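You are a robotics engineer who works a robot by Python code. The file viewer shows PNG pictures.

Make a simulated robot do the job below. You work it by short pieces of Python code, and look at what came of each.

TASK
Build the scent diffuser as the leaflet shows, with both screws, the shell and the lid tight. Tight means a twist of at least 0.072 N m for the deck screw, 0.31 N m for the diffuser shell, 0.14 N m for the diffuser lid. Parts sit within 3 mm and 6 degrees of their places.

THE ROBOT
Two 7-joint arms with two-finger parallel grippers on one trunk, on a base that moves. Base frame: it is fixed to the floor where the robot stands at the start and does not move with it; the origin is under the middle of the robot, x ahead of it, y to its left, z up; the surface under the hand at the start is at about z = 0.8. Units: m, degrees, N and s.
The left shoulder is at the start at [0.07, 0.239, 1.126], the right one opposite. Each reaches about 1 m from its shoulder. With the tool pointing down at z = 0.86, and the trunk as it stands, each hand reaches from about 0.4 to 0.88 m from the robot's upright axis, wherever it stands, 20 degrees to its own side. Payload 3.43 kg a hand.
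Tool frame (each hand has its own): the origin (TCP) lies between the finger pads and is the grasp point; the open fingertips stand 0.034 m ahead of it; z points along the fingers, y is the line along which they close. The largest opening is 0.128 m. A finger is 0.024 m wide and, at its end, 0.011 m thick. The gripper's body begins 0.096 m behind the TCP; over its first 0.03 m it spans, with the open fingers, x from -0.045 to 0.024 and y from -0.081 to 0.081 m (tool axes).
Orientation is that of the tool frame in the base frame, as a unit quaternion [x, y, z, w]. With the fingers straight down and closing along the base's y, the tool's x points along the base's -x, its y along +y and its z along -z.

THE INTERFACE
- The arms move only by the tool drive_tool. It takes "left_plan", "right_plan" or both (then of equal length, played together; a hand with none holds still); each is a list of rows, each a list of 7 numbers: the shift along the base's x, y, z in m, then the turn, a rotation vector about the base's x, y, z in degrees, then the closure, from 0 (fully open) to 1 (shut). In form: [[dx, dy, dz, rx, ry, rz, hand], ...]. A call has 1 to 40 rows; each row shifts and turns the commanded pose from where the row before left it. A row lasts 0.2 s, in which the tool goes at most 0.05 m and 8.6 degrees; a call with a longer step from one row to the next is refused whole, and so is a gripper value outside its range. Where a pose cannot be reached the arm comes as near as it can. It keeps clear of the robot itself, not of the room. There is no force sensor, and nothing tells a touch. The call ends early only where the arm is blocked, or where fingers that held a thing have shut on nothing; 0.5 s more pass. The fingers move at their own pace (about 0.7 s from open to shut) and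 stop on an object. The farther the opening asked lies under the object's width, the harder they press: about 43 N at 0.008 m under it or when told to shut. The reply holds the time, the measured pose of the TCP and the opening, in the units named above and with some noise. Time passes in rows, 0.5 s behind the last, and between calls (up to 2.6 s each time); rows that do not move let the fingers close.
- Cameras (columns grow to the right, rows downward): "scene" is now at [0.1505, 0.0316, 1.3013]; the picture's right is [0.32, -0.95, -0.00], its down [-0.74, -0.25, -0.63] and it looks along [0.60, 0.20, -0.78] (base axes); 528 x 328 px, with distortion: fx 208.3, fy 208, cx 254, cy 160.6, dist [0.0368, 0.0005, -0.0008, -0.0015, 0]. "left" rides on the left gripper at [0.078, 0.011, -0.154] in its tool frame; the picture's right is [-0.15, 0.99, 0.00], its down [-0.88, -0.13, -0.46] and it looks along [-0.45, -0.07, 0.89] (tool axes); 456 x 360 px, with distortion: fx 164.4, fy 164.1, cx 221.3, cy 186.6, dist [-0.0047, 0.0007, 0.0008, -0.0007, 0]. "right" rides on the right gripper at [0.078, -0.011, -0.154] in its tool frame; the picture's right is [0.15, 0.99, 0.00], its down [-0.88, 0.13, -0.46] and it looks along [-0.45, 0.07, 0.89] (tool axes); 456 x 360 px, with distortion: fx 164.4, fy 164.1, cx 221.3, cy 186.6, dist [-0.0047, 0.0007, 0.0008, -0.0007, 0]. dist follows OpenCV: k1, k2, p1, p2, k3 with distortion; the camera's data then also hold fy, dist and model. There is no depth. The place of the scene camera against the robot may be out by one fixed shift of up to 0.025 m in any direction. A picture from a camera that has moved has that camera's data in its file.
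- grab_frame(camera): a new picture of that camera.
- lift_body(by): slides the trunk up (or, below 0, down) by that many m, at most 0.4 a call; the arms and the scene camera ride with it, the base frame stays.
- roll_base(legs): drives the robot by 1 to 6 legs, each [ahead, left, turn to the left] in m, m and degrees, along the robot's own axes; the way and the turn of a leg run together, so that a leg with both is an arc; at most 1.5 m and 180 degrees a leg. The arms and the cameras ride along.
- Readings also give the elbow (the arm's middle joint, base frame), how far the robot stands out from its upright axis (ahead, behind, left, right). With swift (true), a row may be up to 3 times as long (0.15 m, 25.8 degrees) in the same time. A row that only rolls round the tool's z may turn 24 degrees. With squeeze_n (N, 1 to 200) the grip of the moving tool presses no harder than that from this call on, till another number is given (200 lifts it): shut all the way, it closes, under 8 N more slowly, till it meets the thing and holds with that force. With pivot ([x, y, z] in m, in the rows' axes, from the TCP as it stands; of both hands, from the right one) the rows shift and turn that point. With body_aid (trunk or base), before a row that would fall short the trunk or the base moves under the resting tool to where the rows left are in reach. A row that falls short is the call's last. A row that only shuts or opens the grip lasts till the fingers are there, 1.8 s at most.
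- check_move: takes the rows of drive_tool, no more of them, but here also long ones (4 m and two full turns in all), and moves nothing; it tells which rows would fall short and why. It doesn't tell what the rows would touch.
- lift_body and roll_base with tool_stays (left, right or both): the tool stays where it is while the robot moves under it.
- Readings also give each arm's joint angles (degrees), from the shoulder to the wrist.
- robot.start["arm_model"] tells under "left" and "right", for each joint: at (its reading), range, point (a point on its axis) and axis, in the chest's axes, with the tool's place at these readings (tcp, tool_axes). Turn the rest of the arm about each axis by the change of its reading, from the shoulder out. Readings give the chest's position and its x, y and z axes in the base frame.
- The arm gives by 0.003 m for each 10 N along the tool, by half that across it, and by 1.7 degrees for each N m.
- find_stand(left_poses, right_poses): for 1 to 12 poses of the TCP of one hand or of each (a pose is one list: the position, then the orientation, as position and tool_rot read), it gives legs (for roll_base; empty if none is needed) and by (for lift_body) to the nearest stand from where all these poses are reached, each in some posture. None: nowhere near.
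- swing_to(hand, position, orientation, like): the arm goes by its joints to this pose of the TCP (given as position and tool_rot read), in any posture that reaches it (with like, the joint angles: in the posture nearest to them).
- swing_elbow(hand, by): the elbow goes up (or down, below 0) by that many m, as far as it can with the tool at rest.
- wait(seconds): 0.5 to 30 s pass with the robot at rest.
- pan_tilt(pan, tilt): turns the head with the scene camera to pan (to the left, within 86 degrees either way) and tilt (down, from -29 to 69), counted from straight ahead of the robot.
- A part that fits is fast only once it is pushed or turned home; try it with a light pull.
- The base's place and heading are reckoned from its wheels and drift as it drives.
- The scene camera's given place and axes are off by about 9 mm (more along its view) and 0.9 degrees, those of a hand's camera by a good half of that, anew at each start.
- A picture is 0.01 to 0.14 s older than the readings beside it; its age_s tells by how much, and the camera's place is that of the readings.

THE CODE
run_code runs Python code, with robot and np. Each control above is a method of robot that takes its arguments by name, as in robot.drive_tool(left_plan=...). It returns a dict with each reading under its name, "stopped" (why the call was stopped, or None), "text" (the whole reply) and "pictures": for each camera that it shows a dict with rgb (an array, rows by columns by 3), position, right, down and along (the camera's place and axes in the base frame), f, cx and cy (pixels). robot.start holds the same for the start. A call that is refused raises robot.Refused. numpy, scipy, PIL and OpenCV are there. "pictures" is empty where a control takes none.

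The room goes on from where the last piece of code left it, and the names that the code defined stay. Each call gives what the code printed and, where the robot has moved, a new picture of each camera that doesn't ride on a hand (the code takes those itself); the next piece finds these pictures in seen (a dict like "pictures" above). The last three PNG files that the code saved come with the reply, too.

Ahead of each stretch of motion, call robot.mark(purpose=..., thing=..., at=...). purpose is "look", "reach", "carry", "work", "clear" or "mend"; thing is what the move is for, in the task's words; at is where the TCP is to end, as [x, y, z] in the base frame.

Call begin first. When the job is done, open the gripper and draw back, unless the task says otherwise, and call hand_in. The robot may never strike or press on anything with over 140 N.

Request:
begin()

```text
The code runs in /workdir/runs/start0.
t: 0.0
left_position: [0.563, 0.1968, 1.0496]
left_tool_rot: [-0.001, 1.0, 0.001, -0.001]
left_width: 0.128
left_joint angles: [89.9, 36.7, -63.6, 106.4, 97.7, -115.2, 71.3]
left_elbow: [0.4314, 0.4734, 1.1364]
right_position: [0.4775, -0.2125, 1.0507]
right_tool_rot: [0.0, 1.0, 0.001, -0.001]
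right_width: 0.1279
right_joint angles: [89.1, 42.4, -59.7, 122.2, -73.9, 115.1, -96.8]
right_elbow: [0.4102, -0.5091, 1.1383]
trunk travel left (down, up): [-0.606, 0.334]
robot x, y, heading: [0.0009, -0.0019, 0.1]
stands out: [0.614, 0.299, 0.554, 0.59]
chest position: [0.0045, -0.0, 1.1264]
chest axes: [[1.0, 0.0, -0.0042], [0.0, 1.0, 0.0001], [0.0042, -0.0001, 1.0]]
head pan, tilt: [18.5, 50.8]
at 0 s; pictures: scene
```

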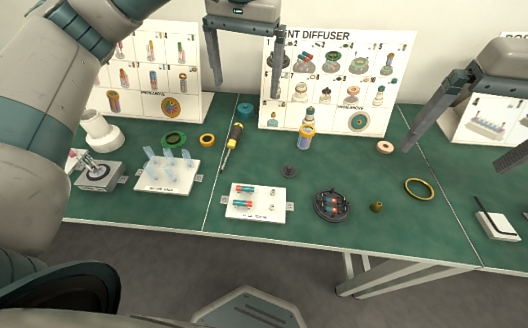

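```python
from PIL import Image
import cv2
print(robot.start.keys())
def save(p,name,s=3):
    im=Image.fromarray(p['rgb']); im=im.resize((im.width*s,im.height*s),Image.LANCZOS); im.save(name)
P={}
for c in ['scene','left','right']:
    r=robot.grab_frame(camera=c)
    P[c]=r['pictures'][c]
    print({k:v for k,v in P[c].items() if k!='rgb'})
    save(P[c],c+'.png')
print(r['text'])
print(robot.start['arm_model'])
```

```text
dict_keys(['stopped', 'text', 't', 'left_position', 'left_tool_rot', 'left_width', 'left_joint angles', 'left_elbow', 'right_position', 'right_tool_rot', 'right_width', 'right_joint angles', 'right_elbow', 'trunk travel left (down, up)', 'robot x, y, heading', 'stands out', 'chest position', 'chest axes', 'head pan, tilt', 'pictures', 'arm_model'])
{'position': array([0.1505, 0.0316, 1.3013]), 'right': array([ 0.3168, -0.9485, -0.0014]), 'down': array([-0.7374, -0.2453, -0.6294]), 'along': array([ 0.5966,  0.2004, -0.7771]), 'f': 208.3, 'cx': 254.0, 'cy': 160.6, 'fy': 208.0, 'dist': array([ 0.0368,  0.0005, -0.0008, -0.0015,  0.    ]), 'model': 'radial', 'age_s': 0.046}
{'position': array([0.4852, 0.207 , 1.2046]), 'right': array([ 1.468e-01,  9.891e-01, -6.000e-04]), 'down': array([ 0.8808, -0.1305,  0.4551]), 'along': array([ 0.4501, -0.0674, -0.8904]), 'f': 164.4, 'cx': 221.3, 'cy': 186.6, 'fy': 164.1, 'dist': array([-0.0047,  0.0007,  0.0008, -0.0007,  0.    ]), 'model': 'radial', 'age_s': 0.025}
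{'position': array([ 0.3992, -0.2238,  1.204 ]), 'right': array([-1.463e-01,  9.893e-01,  4.000e-04]), 'down': array([0.8816, 0.1303, 0.4537]), 'along': array([ 0.4487,  0.0667, -0.8912]), 'f': 164.4, 'cx': 221.3, 'cy': 186.6, 'fy': 164.1, 'dist': array([-0.0047,  0.0007,  0.0008, -0.0007,  0.    ]), 'model': 'radial', 'age_s': 0.033}
taken
{'left': {'at': [89.93, 36.74, -63.55, 106.41, 97.73, -115.22, 71.35], 'range': [[-66.0, 170.0], [-23.0, 147.0], [-147.0, 147.0], [2.0, 144.0], [-164.0, 164.0], [-115.0, 115.0], [-172.0, 172.0]], 'point': [[0.0653, 0.1634, 0.0006], [0.0653, 0.2396, 0.0006], [0.1683, 0.3165, 0.0009], [0.426, 0.4724, 0.0162], [0.4868, 0.3922, 0.0665], [0.5524, 0.196, 0.1645], [0.5528, 0.196, 0.1095]], 'axis': [[0.0, -1.0, 0.0001], [-0.0029, 0.0001, 1.0], [-0.8013, -0.5982, -0.0022], [0.269, -0.357, -0.8945], [-0.2862, 0.8572, -0.4282], [-0.9475, -0.3198, -0.007], [-0.0073, 0.0, 1.0]], 'slides': [False, False, False, False, False, False, False], 'tcp': [0.5541, 0.196, -0.0715], 'tool_axes': [[-1.0, 0.0, -0.0073], [0.0, 1.0, 0.0], [0.0073, 0.0, -1.0]]}, 'right': {'at': [89.12, 42.4, -59.74, 122.19, -73.9, 115.13, -96.79], 'range': [[-66.0, 170.0], [-23.0, 147.0], [-147.0, 147.0], [2.0, 144.0], [-164.0, 164.0], [-115.0, 115.0], [-172.0, 172.0]], 'point': [[0.0653, -0.1632, 0.0007], [0.0653, -0.2393, 0.0007], [0.1602, -0.326, -0.0004], [0.4008, -0.5074, 0.0134], [0.4426, -0.4181, 0.0676], [0.4665, -0.2123, 0.1649], [0.4669, -0.2123, 0.1099]], 'axis': [[0.0, -1.0, 0.0001], [-0.0112, -0.0001, -0.9999], [0.7384, -0.6743, -0.0082], [-0.3301, -0.372, 0.8676], [0.1043, 0.8991, 0.4252], [-0.9929, 0.1186, -0.0073], [0.0073, -0.0003, -1.0]], 'slides': [False, False, False, False, False, False, False], 'tcp': [0.4682, -0.2124, -0.0711], 'tool_axes': [[-1.0, 0.0004, -0.0073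], [0.0004, 1.0, -0.0003], [0.0073, -0.0003, -1.0]]}}
at 0 s; pictures: scene.png, left.png, right.png
```

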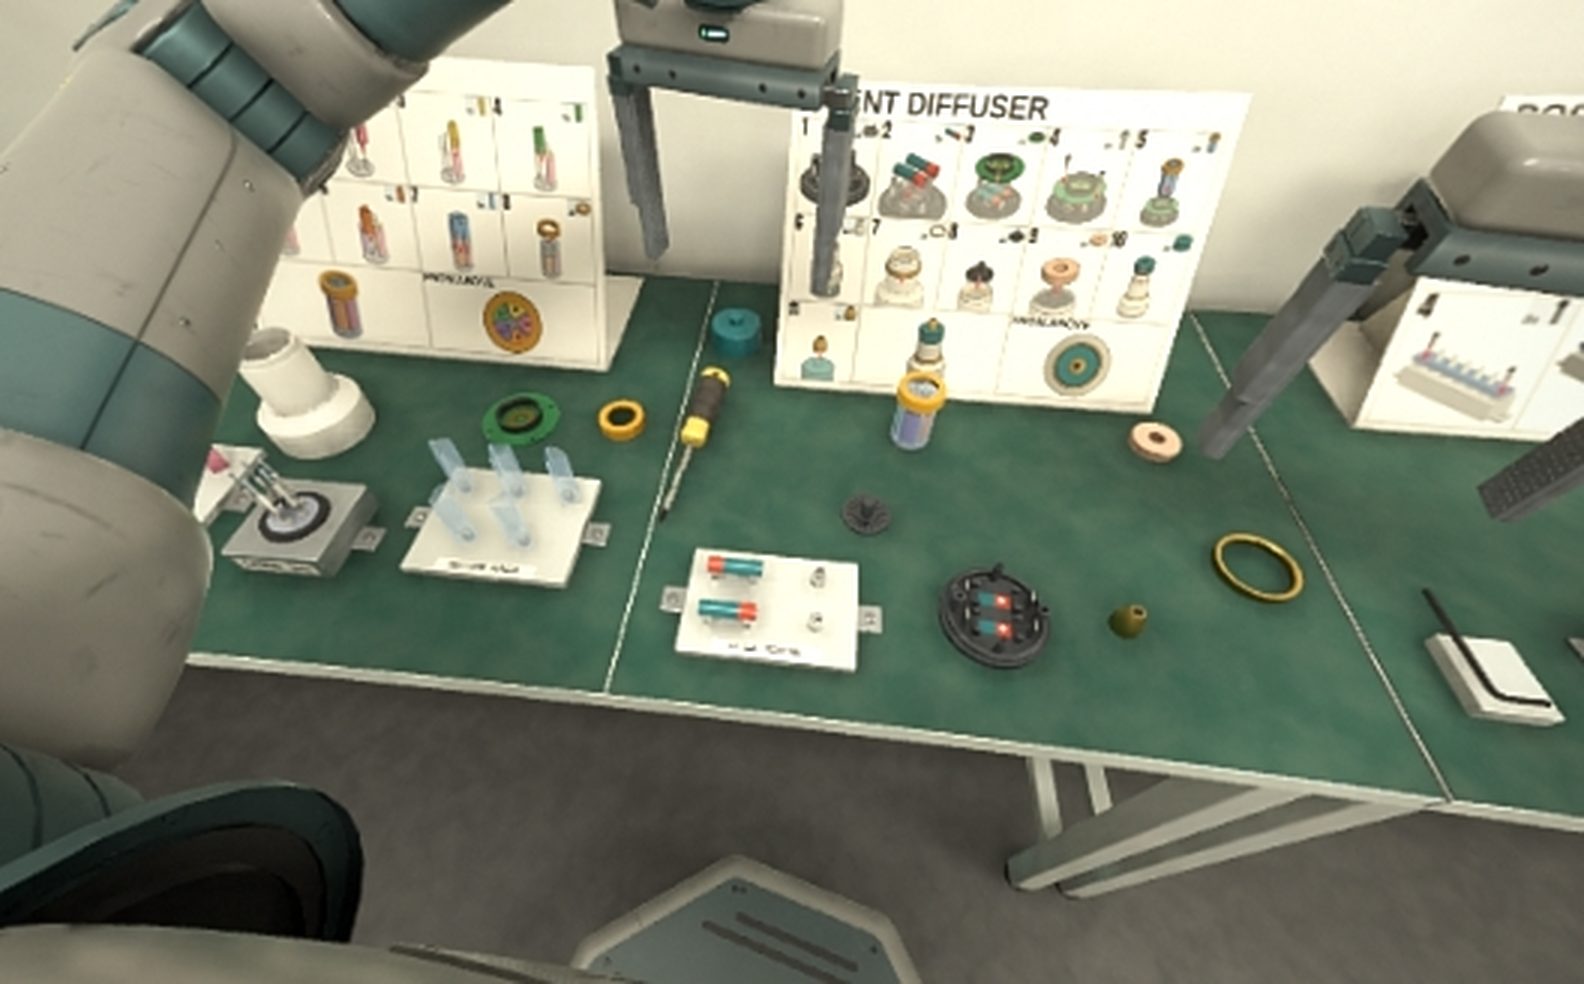

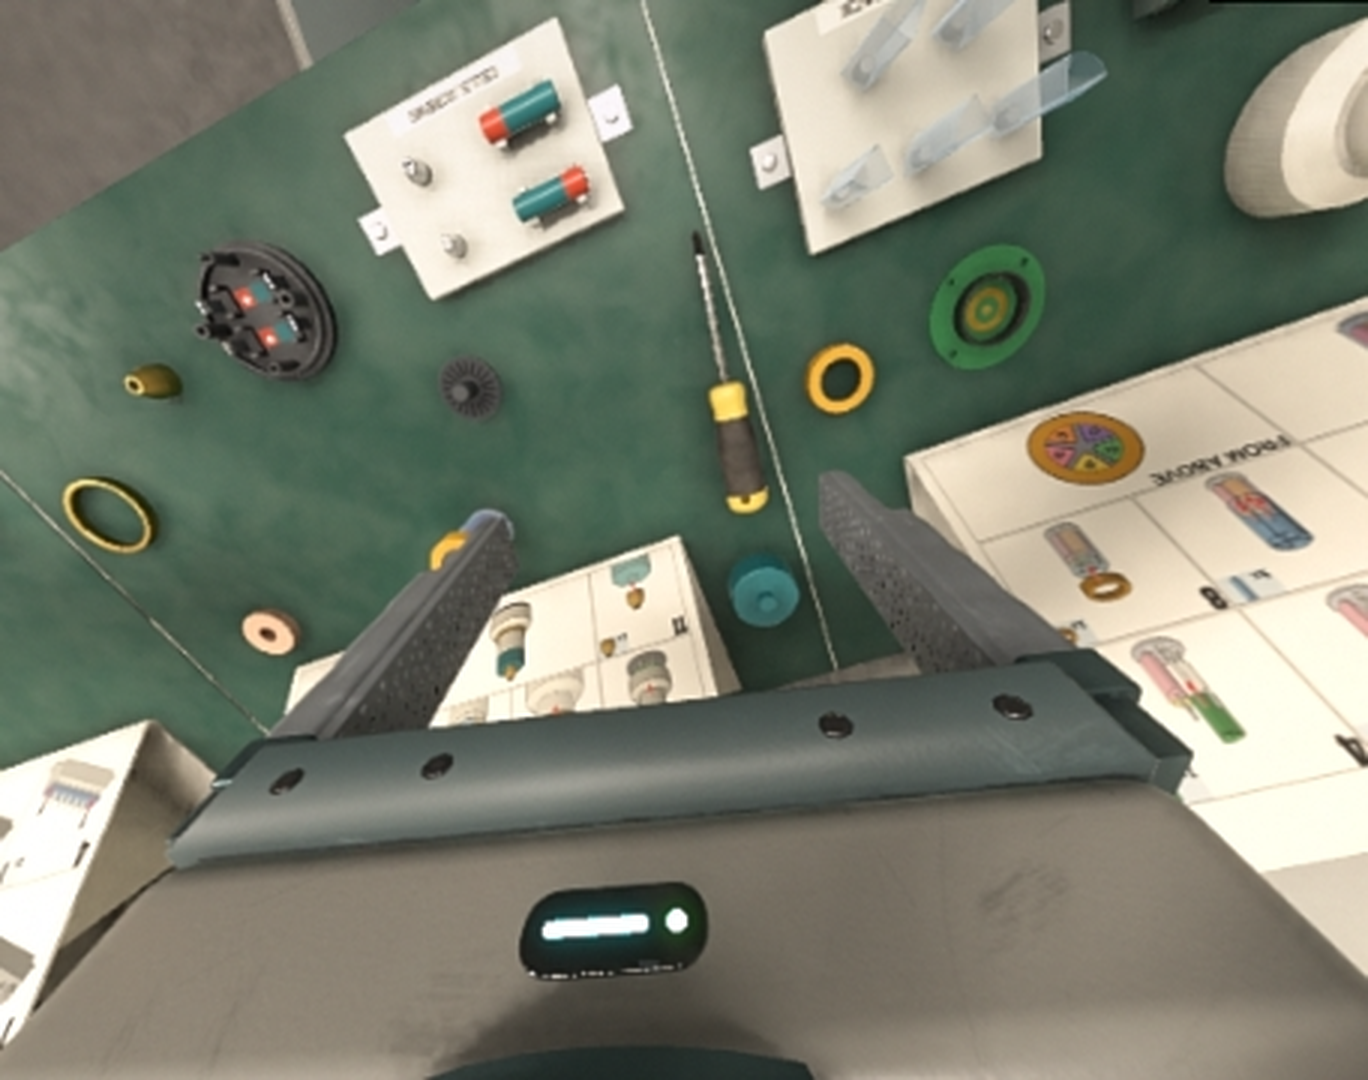

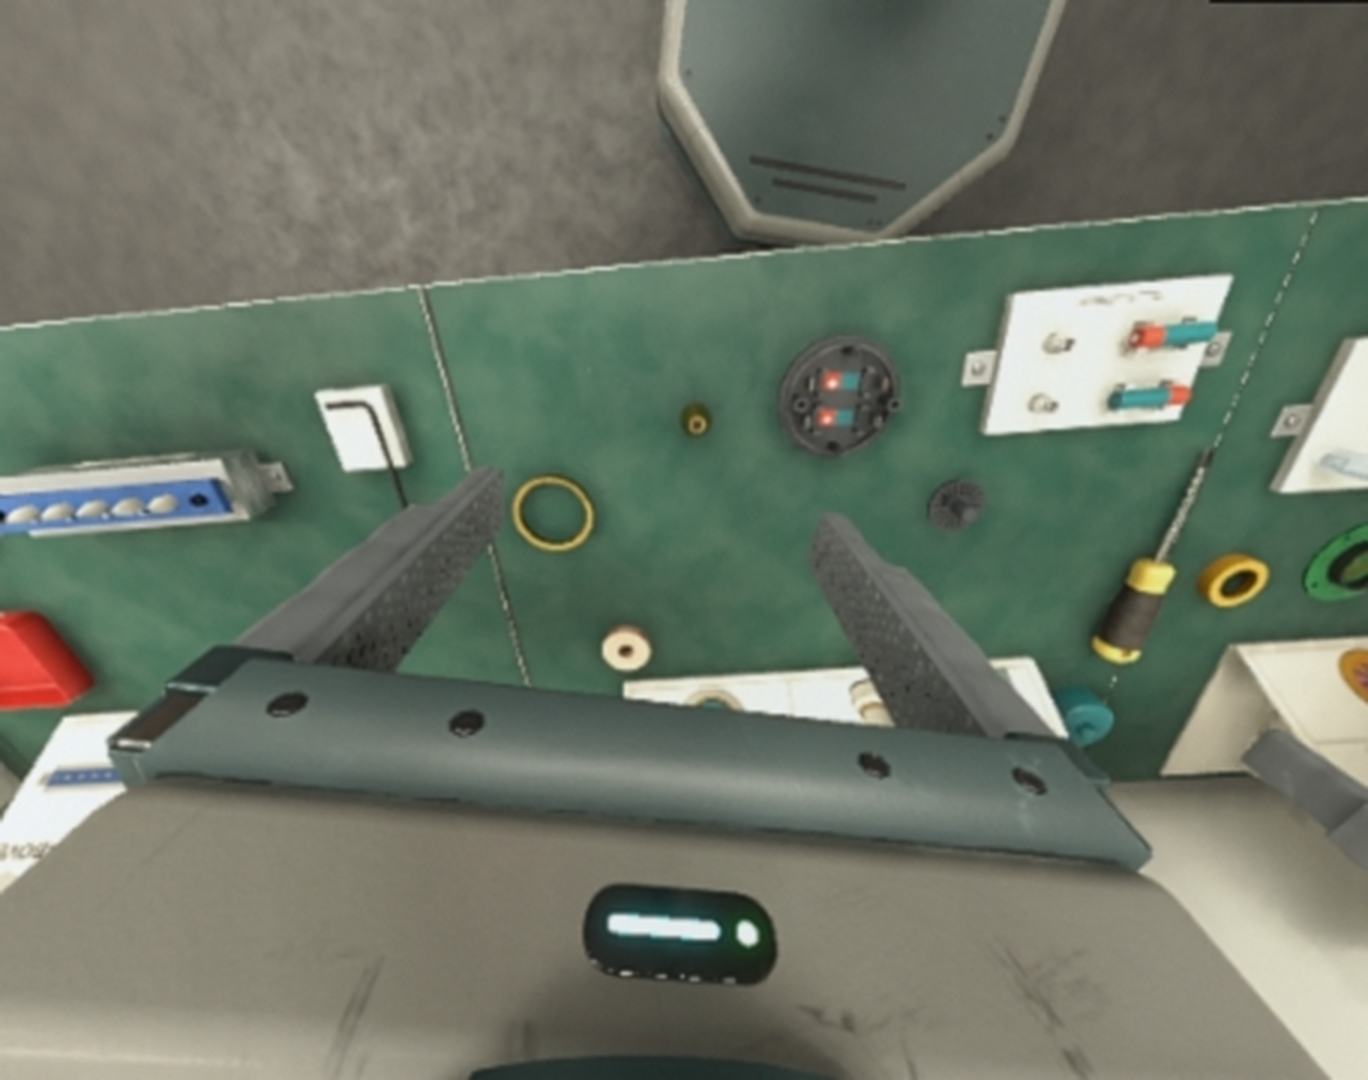

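```python
def avg(cam,n=8):
    ps=[robot.grab_frame(camera=cam)['pictures'][cam] for i in range(n)]
    p=dict(ps[0]); p['rgb']=np.clip(np.mean([q['rgb'].astype(float) for q in ps],0),0,255).astype(np.uint8)
    for k in ['position','right','down','along']:
        p[k]=np.mean([q[k] for q in ps],0)
    return p
def crop(p,box,name,s=8):
    x0,y0,x1,y1=box
    im=Image.fromarray(p['rgb']).crop(box); im=im.resize((im.width*s,im.height*s),Image.BICUBIC); im.save(name)
S0=avg('scene'); L0=avg('left'); R0=avg('right')
crop(S0,(250,20,425,145),'a.png',9)
crop(S0,(60,10,260,200),'b.png',7)
crop(S0,(210,110,450,230),'c.png',7)
print(robot.grab_frame(camera='scene').keys())
```

```text
dict_keys(['stopped', 'text', 'taken', 'pictures'])
at 0 s; pictures: a.png, b.png, c.png
```

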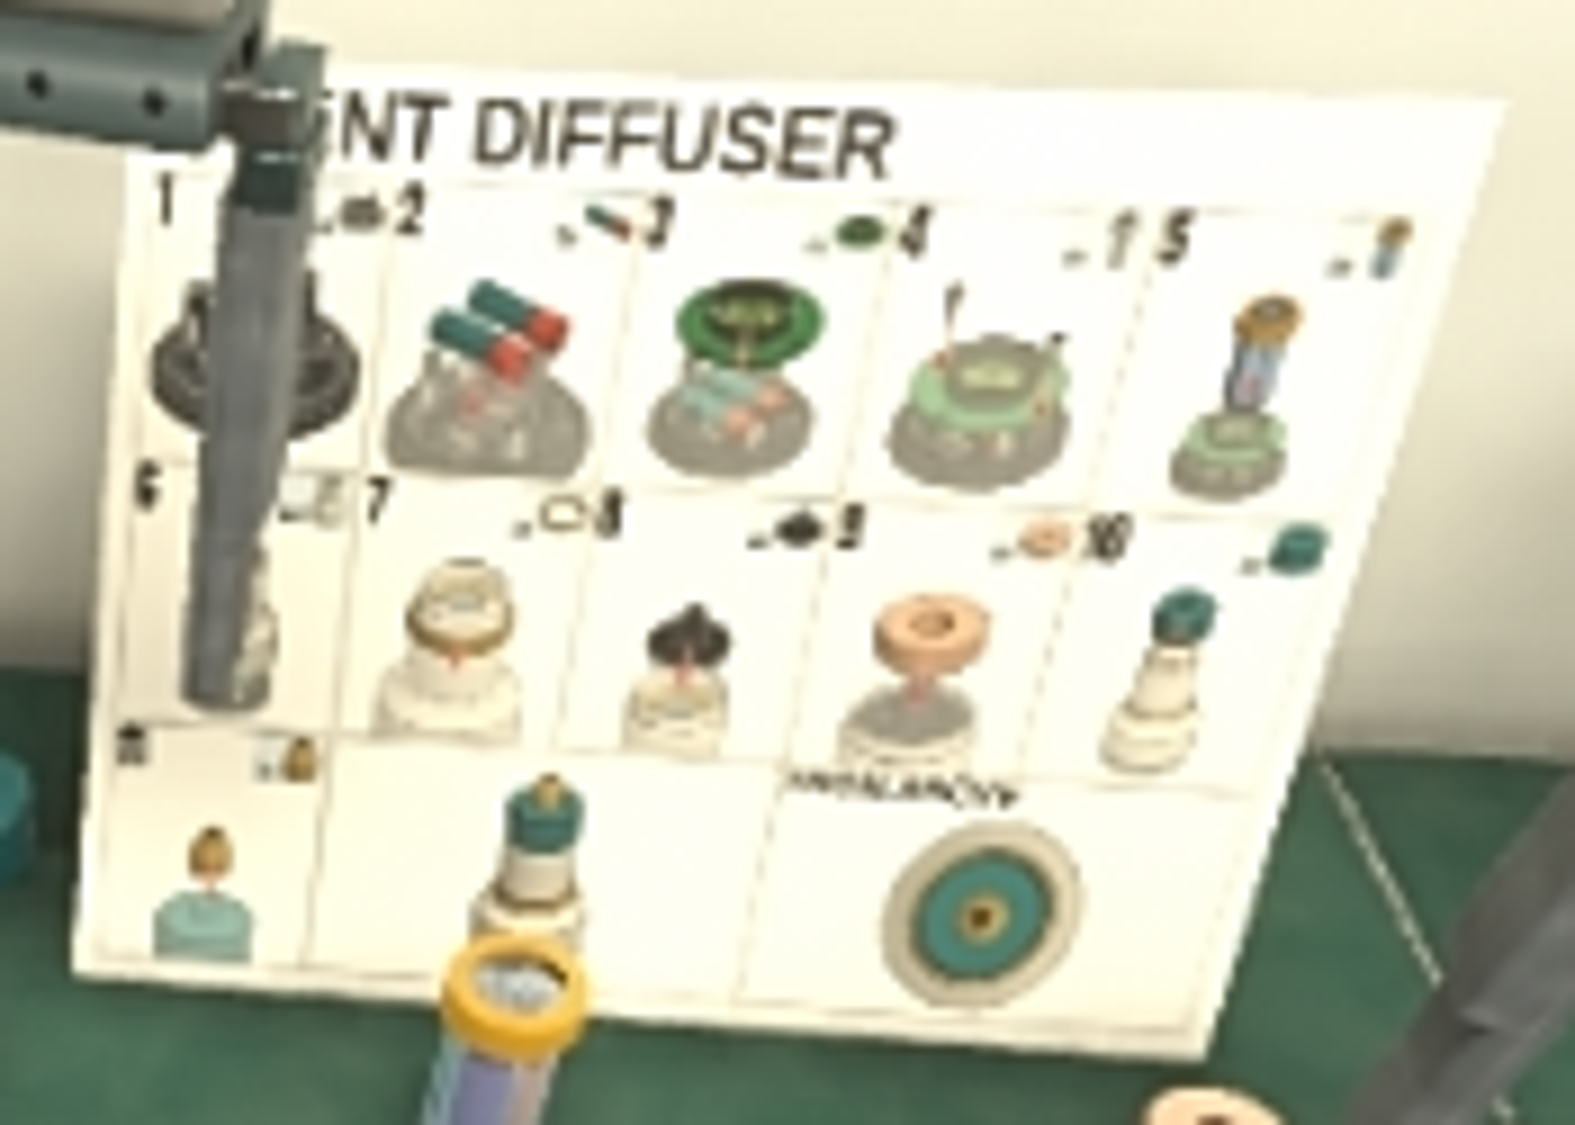

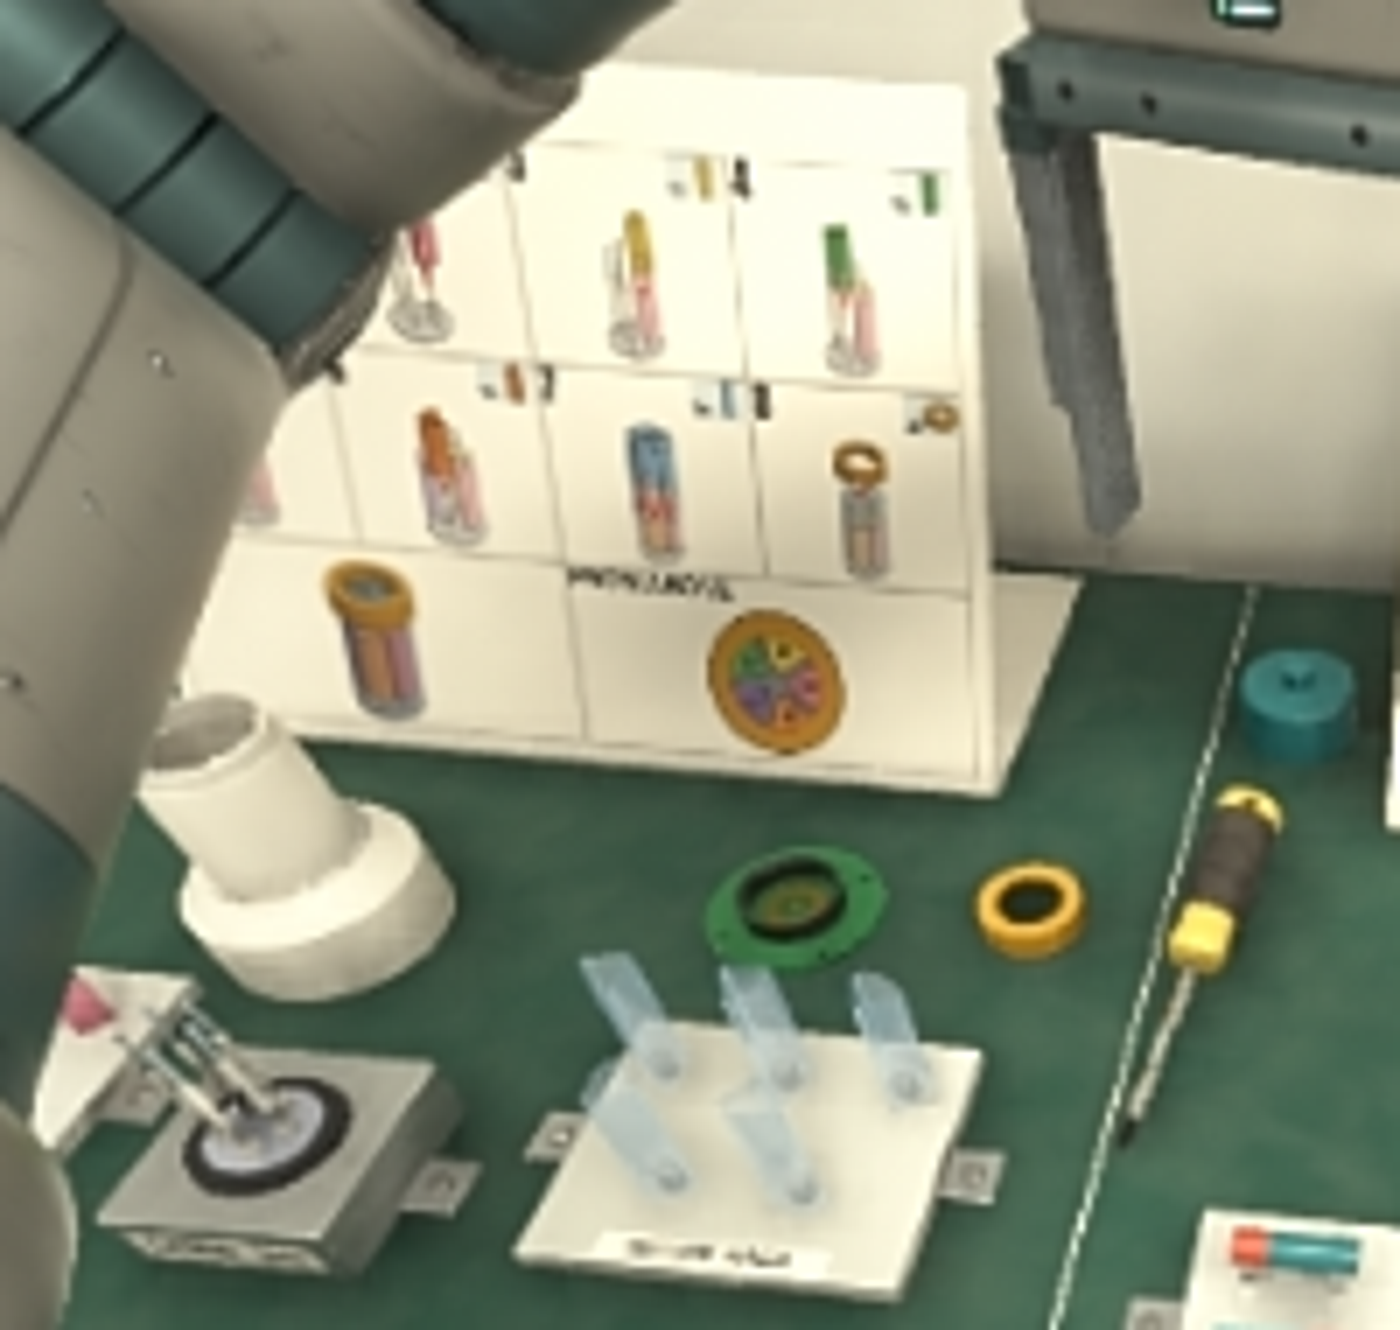

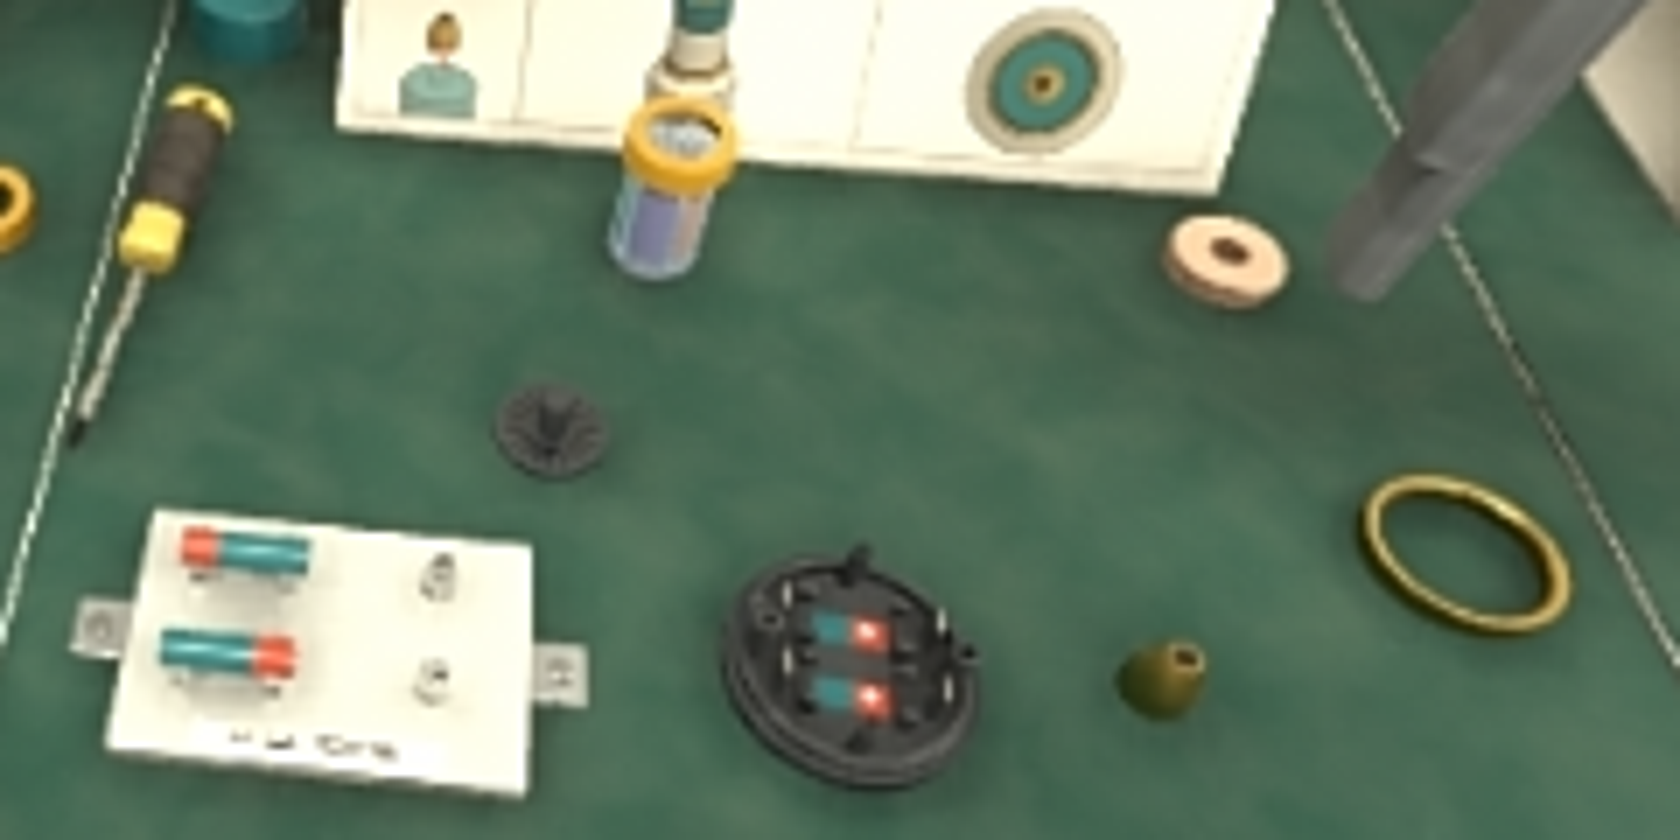

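```python
from scipy.spatial.transform import Rotation as Rot
from scipy.optimize import least_squares
def Kof(p): return np.array([[p['f'],0,p['cx']],[0,p['fy'],p['cy']],[0,0,1.]])
def Rof(p):
    M=np.array([p['right'],p['down'],p['along']]).T
    u,s,vt=np.linalg.svd(M); return u@vt
def ray(p,uv):
    n=cv2.undistortPoints(np.array([[uv]],float),Kof(p),np.array(p['dist'],float))[0,0]
    d=Rof(p)@np.array([n[0],n[1],1.]); return d/np.linalg.norm(d)
def onz(p,uv,z):
    d=ray(p,uv); o=np.array(p['position']); return o+d*(z-o[2])/d[2]
def proj(p,X):
    X=np.atleast_2d(np.array(X,float)); Xc=(X-p['position'])@Rof(p)
    x=Xc[:,0]/Xc[:,2]; y=Xc[:,1]/Xc[:,2]; k1,k2,p1,p2,k3=p['dist']; r2=x*x+y*y
    d=1+k1*r2+k2*r2*r2
    xd=x*d+2*p1*x*y+p2*(r2+2*x*x); yd=y*d+p1*(r2+2*y*y)+2*p2*x*y
    return np.stack([p['f']*xd+p['cx'],p['fy']*yd+p['cy']],1)
def tri(obs):
    A=np.zeros((3,3)); b=np.zeros(3)
    for p,uv in obs:
        d=ray(p,uv); M=np.eye(3)-np.outer(d,d); A+=M; b+=M@p['position']
    X=np.linalg.solve(A,b)
    return X,[np.round(proj(p,X)[0]-uv,2) for p,uv in obs]
np.set_printoptions(precision=4,suppress=True,linewidth=160)
def f3(u,v): return ((u+.5)/3-.5,(v+.5)/3-.5)
pts={'nozzle_top':[(1139,612),(133,383),(697,424)],
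'pad_hole':[(1157,437),(268,634),(626,650)],
'boltR':[(870,618),(379,232),(978,368)],
'boltL':[(672,599),(612,115),(1215,349)],
'ring':[(1258,566),(110,514),(553,513)],
'grille_top':[(866,506),(460,391),(969,512)],
'yellowring':[(621,415),(841,378),(1237,582)],
'lid_top':[(736,319),(767,601),(1096,724)],
'sd_tip':[(661,520),(696,232),(1210,450)],
'plus1':[(1002,600),(269,337),(827,418)],
'plus2':[(1003,629),(246,299),(833,381)],
}
for k,v in pts.items():
    X,e=tri([(S0,f3(*v[0])),(L0,f3(*v[1])),(R0,f3(*v[2]))])
    X2,e2=tri([(L0,f3(*v[1])),(R0,f3(*v[2]))])
    print(k,X,e,X2)
for k,uv in {'shell':(318,425),'deck':(520,418),'cart':(911,435),'edge1':(608,692),'edge2':(1448,800),'leafL':(776,385),'leafR':(1152,412),'leaf2R':(610,370),'wall':(717,282)}.items(): print(k,onz(S0,f3(*uv),0.8))
crop(L0,(30,0,230,150),'a.png',7)
crop(R0,(220,80,420,190),'b.png',7)
crop(L0,(220,0,456,220),'c.png',6)
```

```text
nozzle_top [ 0.4753 -0.1854  0.8275] [array([0.41, 2.34]), array([-1.02,  0.45]), array([1.08, 2.14])] [ 0.4734 -0.1883  0.8215]
pad_hole [ 0.7059 -0.2158  0.813 ] [array([-0.27,  1.99]), array([-0.59,  0.2 ]), array([0.44, 1.98])] [ 0.7061 -0.2181  0.8072]
boltR [0.4089 0.0211 0.8072] [array([0.35, 2.75]), array([-0.92, -0.49]), array([0.86, 3.41])] [0.4055 0.0196 0.7999]
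boltL [0.3711 0.1894 0.8092] [array([0.04, 2.65]), array([-0.84, -1.78]), array([0.1 , 4.15])] [0.3668 0.1908 0.8004]
ring [ 0.5709 -0.2935  0.8084] [array([0.1 , 2.01]), array([-1.02,  0.57]), array([0.86, 1.59])] [ 0.5704 -0.2972  0.802 ]
grille_top [0.5144 0.05   0.825 ] [array([0.39, 1.74]), array([-0.15, -0.68]), array([0.65, 2.39])] [0.5132 0.0487 0.8204]
yellowring [0.5468 0.3251 0.8234] [array([-0.39,  2.74]), array([-1.15, -0.42]), array([1.72, 3.78])] [0.5462 0.3327 0.809 ]
lid_top [0.7086 0.2559 0.8507] [array([-1.16,  2.18]), array([-1.6 , -1.75]), array([0.82, 4.56])] [0.7109 0.2615 0.8407]
sd_tip [0.441  0.232  0.8138] [array([-0.32,  2.88]), array([-1.12, -0.63]), array([1.07, 3.92])] [0.4373 0.2357 0.8019]
plus1 [ 0.4602 -0.0832  0.8112] [array([0.41, 2.64]), array([-0.86,  0.24]), array([1.13, 2.67])] [ 0.4576 -0.0855  0.8043]
plus2 [ 0.4336 -0.0868  0.8105] [array([0.59, 2.57]), array([-0.93, -0.35]), array([0.94, 3.08])] [ 0.4308 -0.0893  0.8042]
shell [0.4589 0.6476 0.8   ]
deck [0.5381 0.4483 0.8   ]
cart [0.6508 0.028  0.8   ]
edge1 [0.2892 0.2106 0.8   ]
edge2 [ 0.4139 -0.391   0.8   ]
leafL [0.6814 0.1934 0.8   ]
leafR [ 0.7695 -0.2204  0.8   ]
leaf2R [0.6432 0.3909 0.8   ]
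wall [0.8557 0.335  0.8   ]
at 0 s; pictures: a.png, b.png, c.png
```

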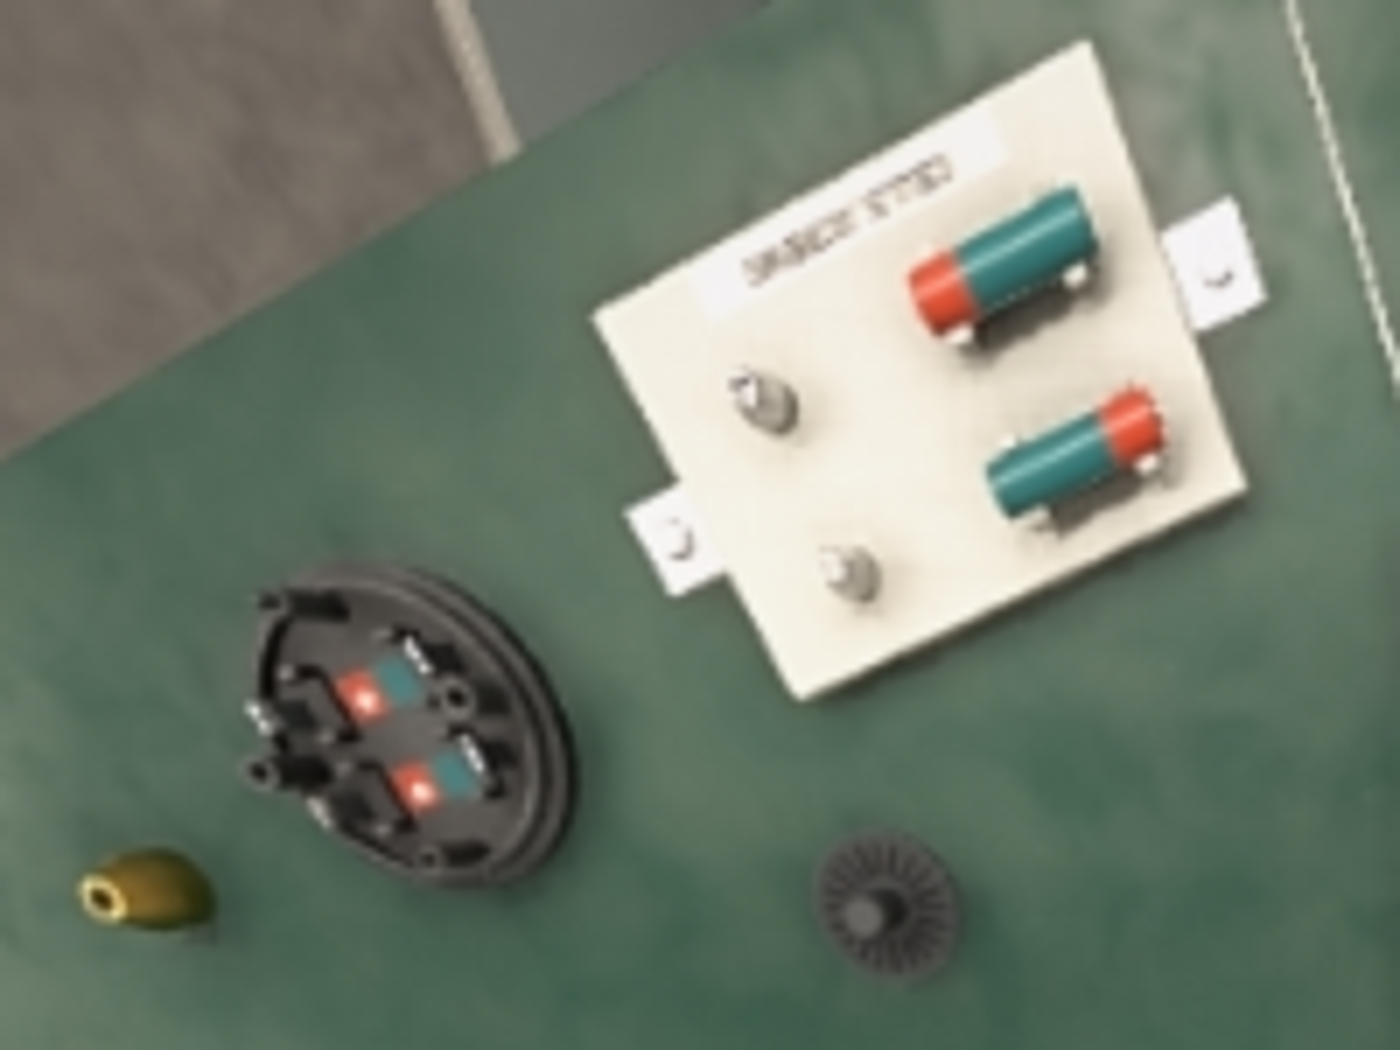

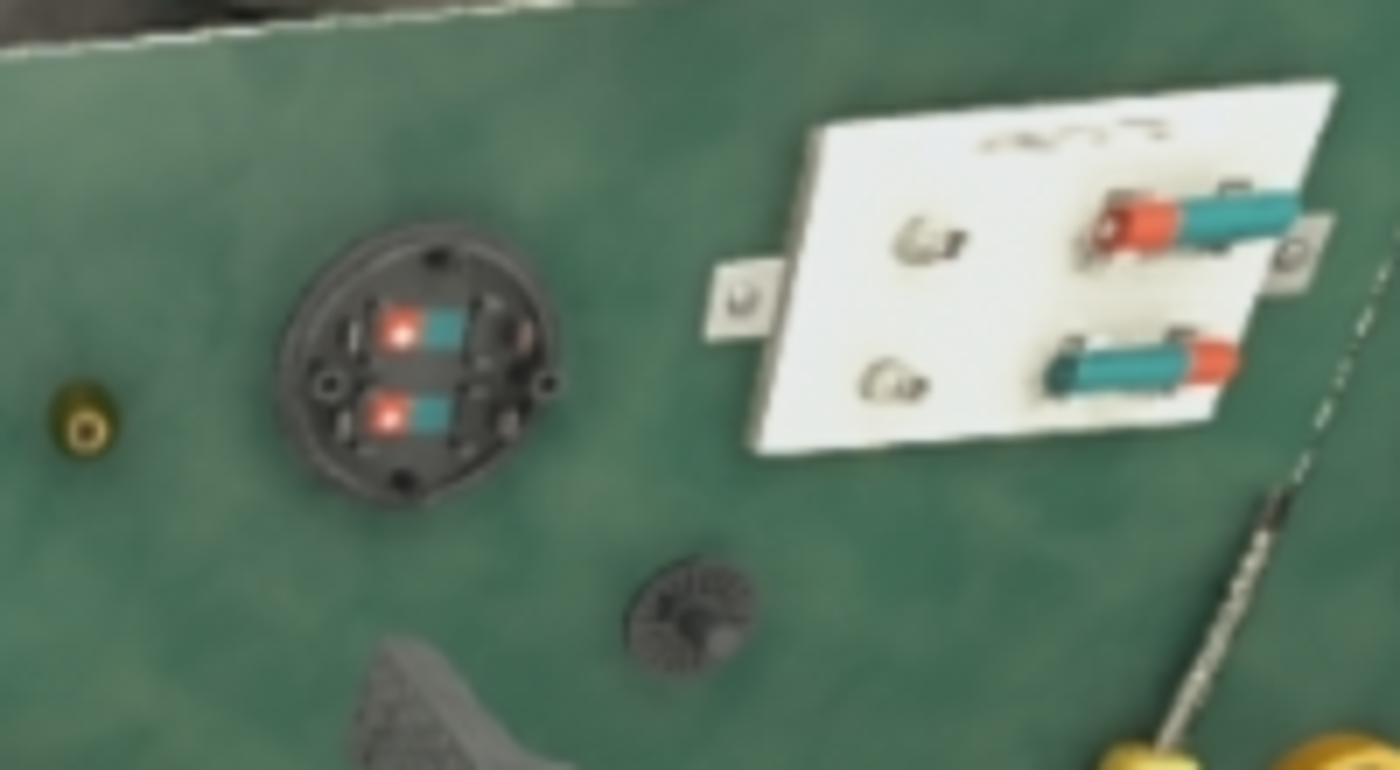

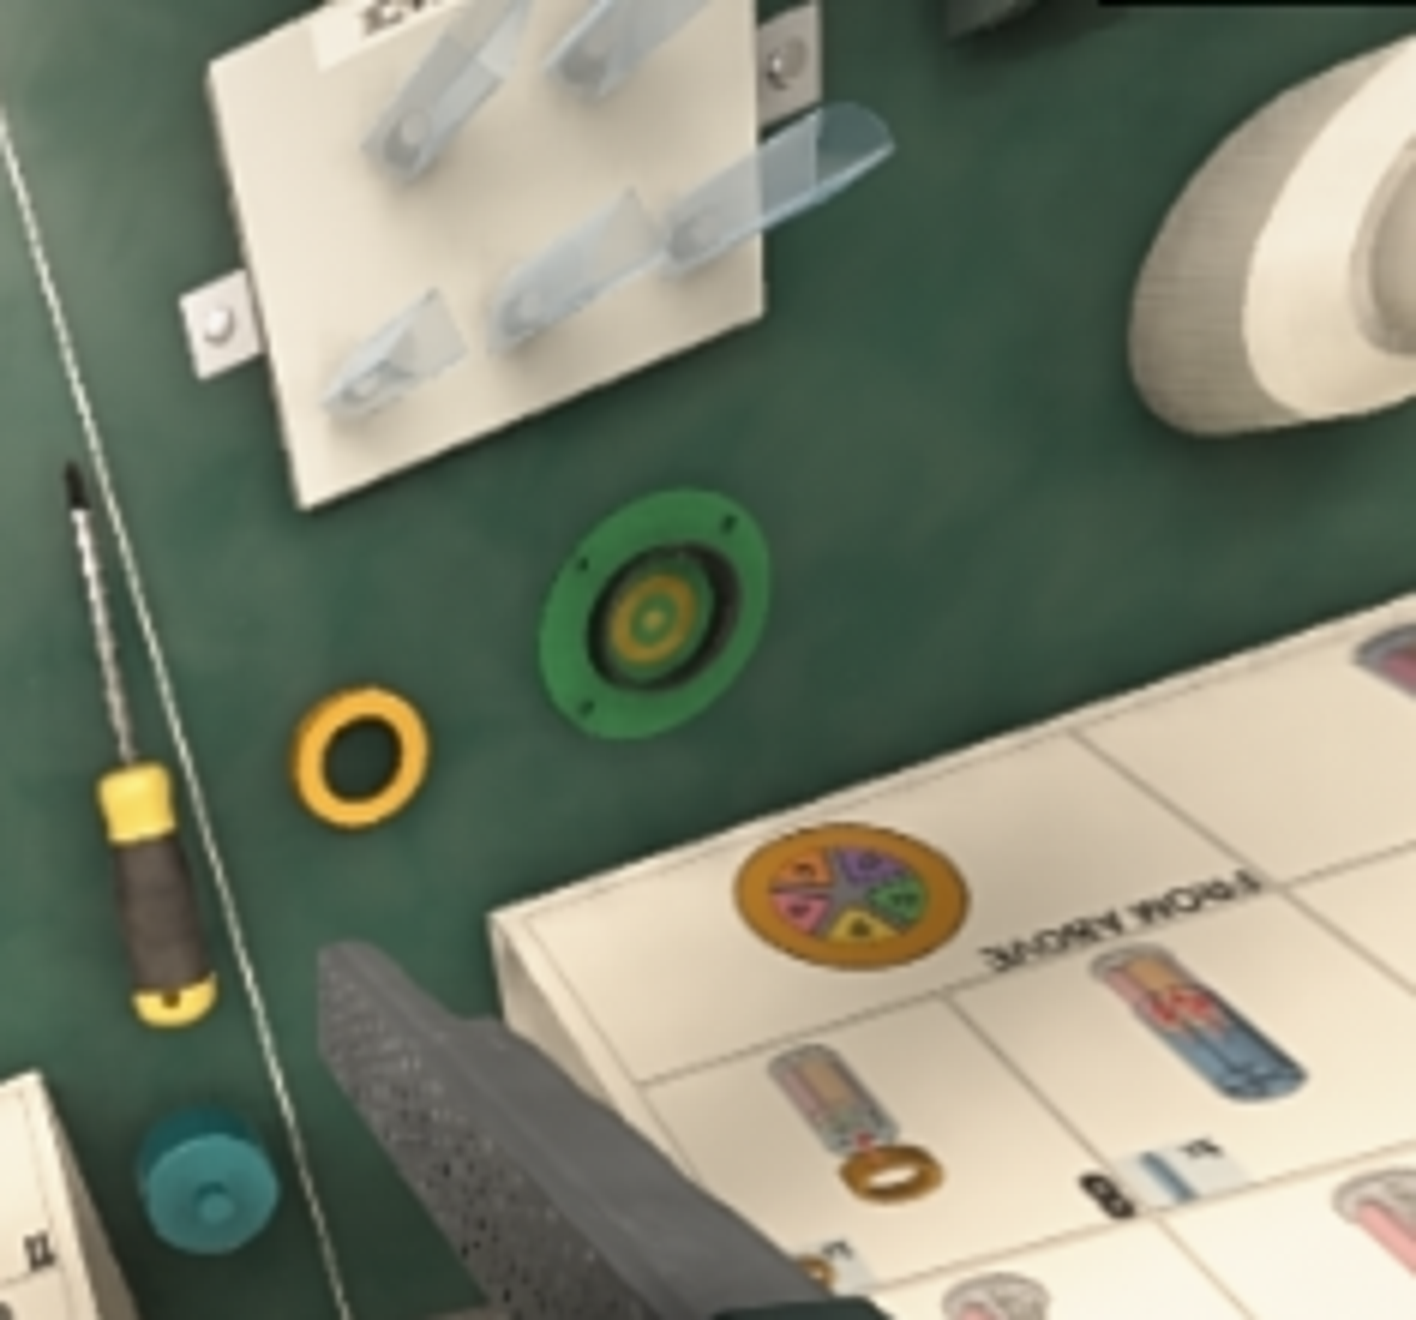

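```python
import time
t0=time.time()
ps=[robot.grab_frame(camera='left')['pictures']['left'] for i in range(5)]
print(time.time()-t0)
for p in ps: print(p['position'],p['right'],p['along'],p['age_s'])
print(np.std([p['rgb'].astype(float) for p in ps],0).mean())
crop(L0,(50,140,400,290),'a.png',4)
crop(L0,(130,150,190,215),'b.png',16)
crop(L0,(260,145,330,210),'c.png',16)
import os; print(os.cpu_count(), cv2.__version__)
print([m for m in dir(robot) if not m.startswith('_')])
```

```text
1.8000714778900146
[0.4852 0.207  1.2046] [ 0.1468  0.9891 -0.0006] [ 0.4501 -0.0674 -0.8904] 0.025
[0.4852 0.207  1.2046] [ 0.1468  0.9891 -0.0006] [ 0.4501 -0.0674 -0.8904] 0.025
[0.4852 0.207  1.2046] [ 0.1468  0.9891 -0.0006] [ 0.4501 -0.0674 -0.8904] 0.025
[0.4852 0.207  1.2046] [ 0.1468  0.9891 -0.0006] [ 0.4501 -0.0674 -0.8904] 0.025
[0.4852 0.207  1.2046] [ 0.1468  0.9891 -0.0006] [ 0.4501 -0.0674 -0.8904] 0.025
3.9854647868950384
2 4.12.0
['Refused', 'start']
at 0 s; pictures: a.png, b.png, c.png
```

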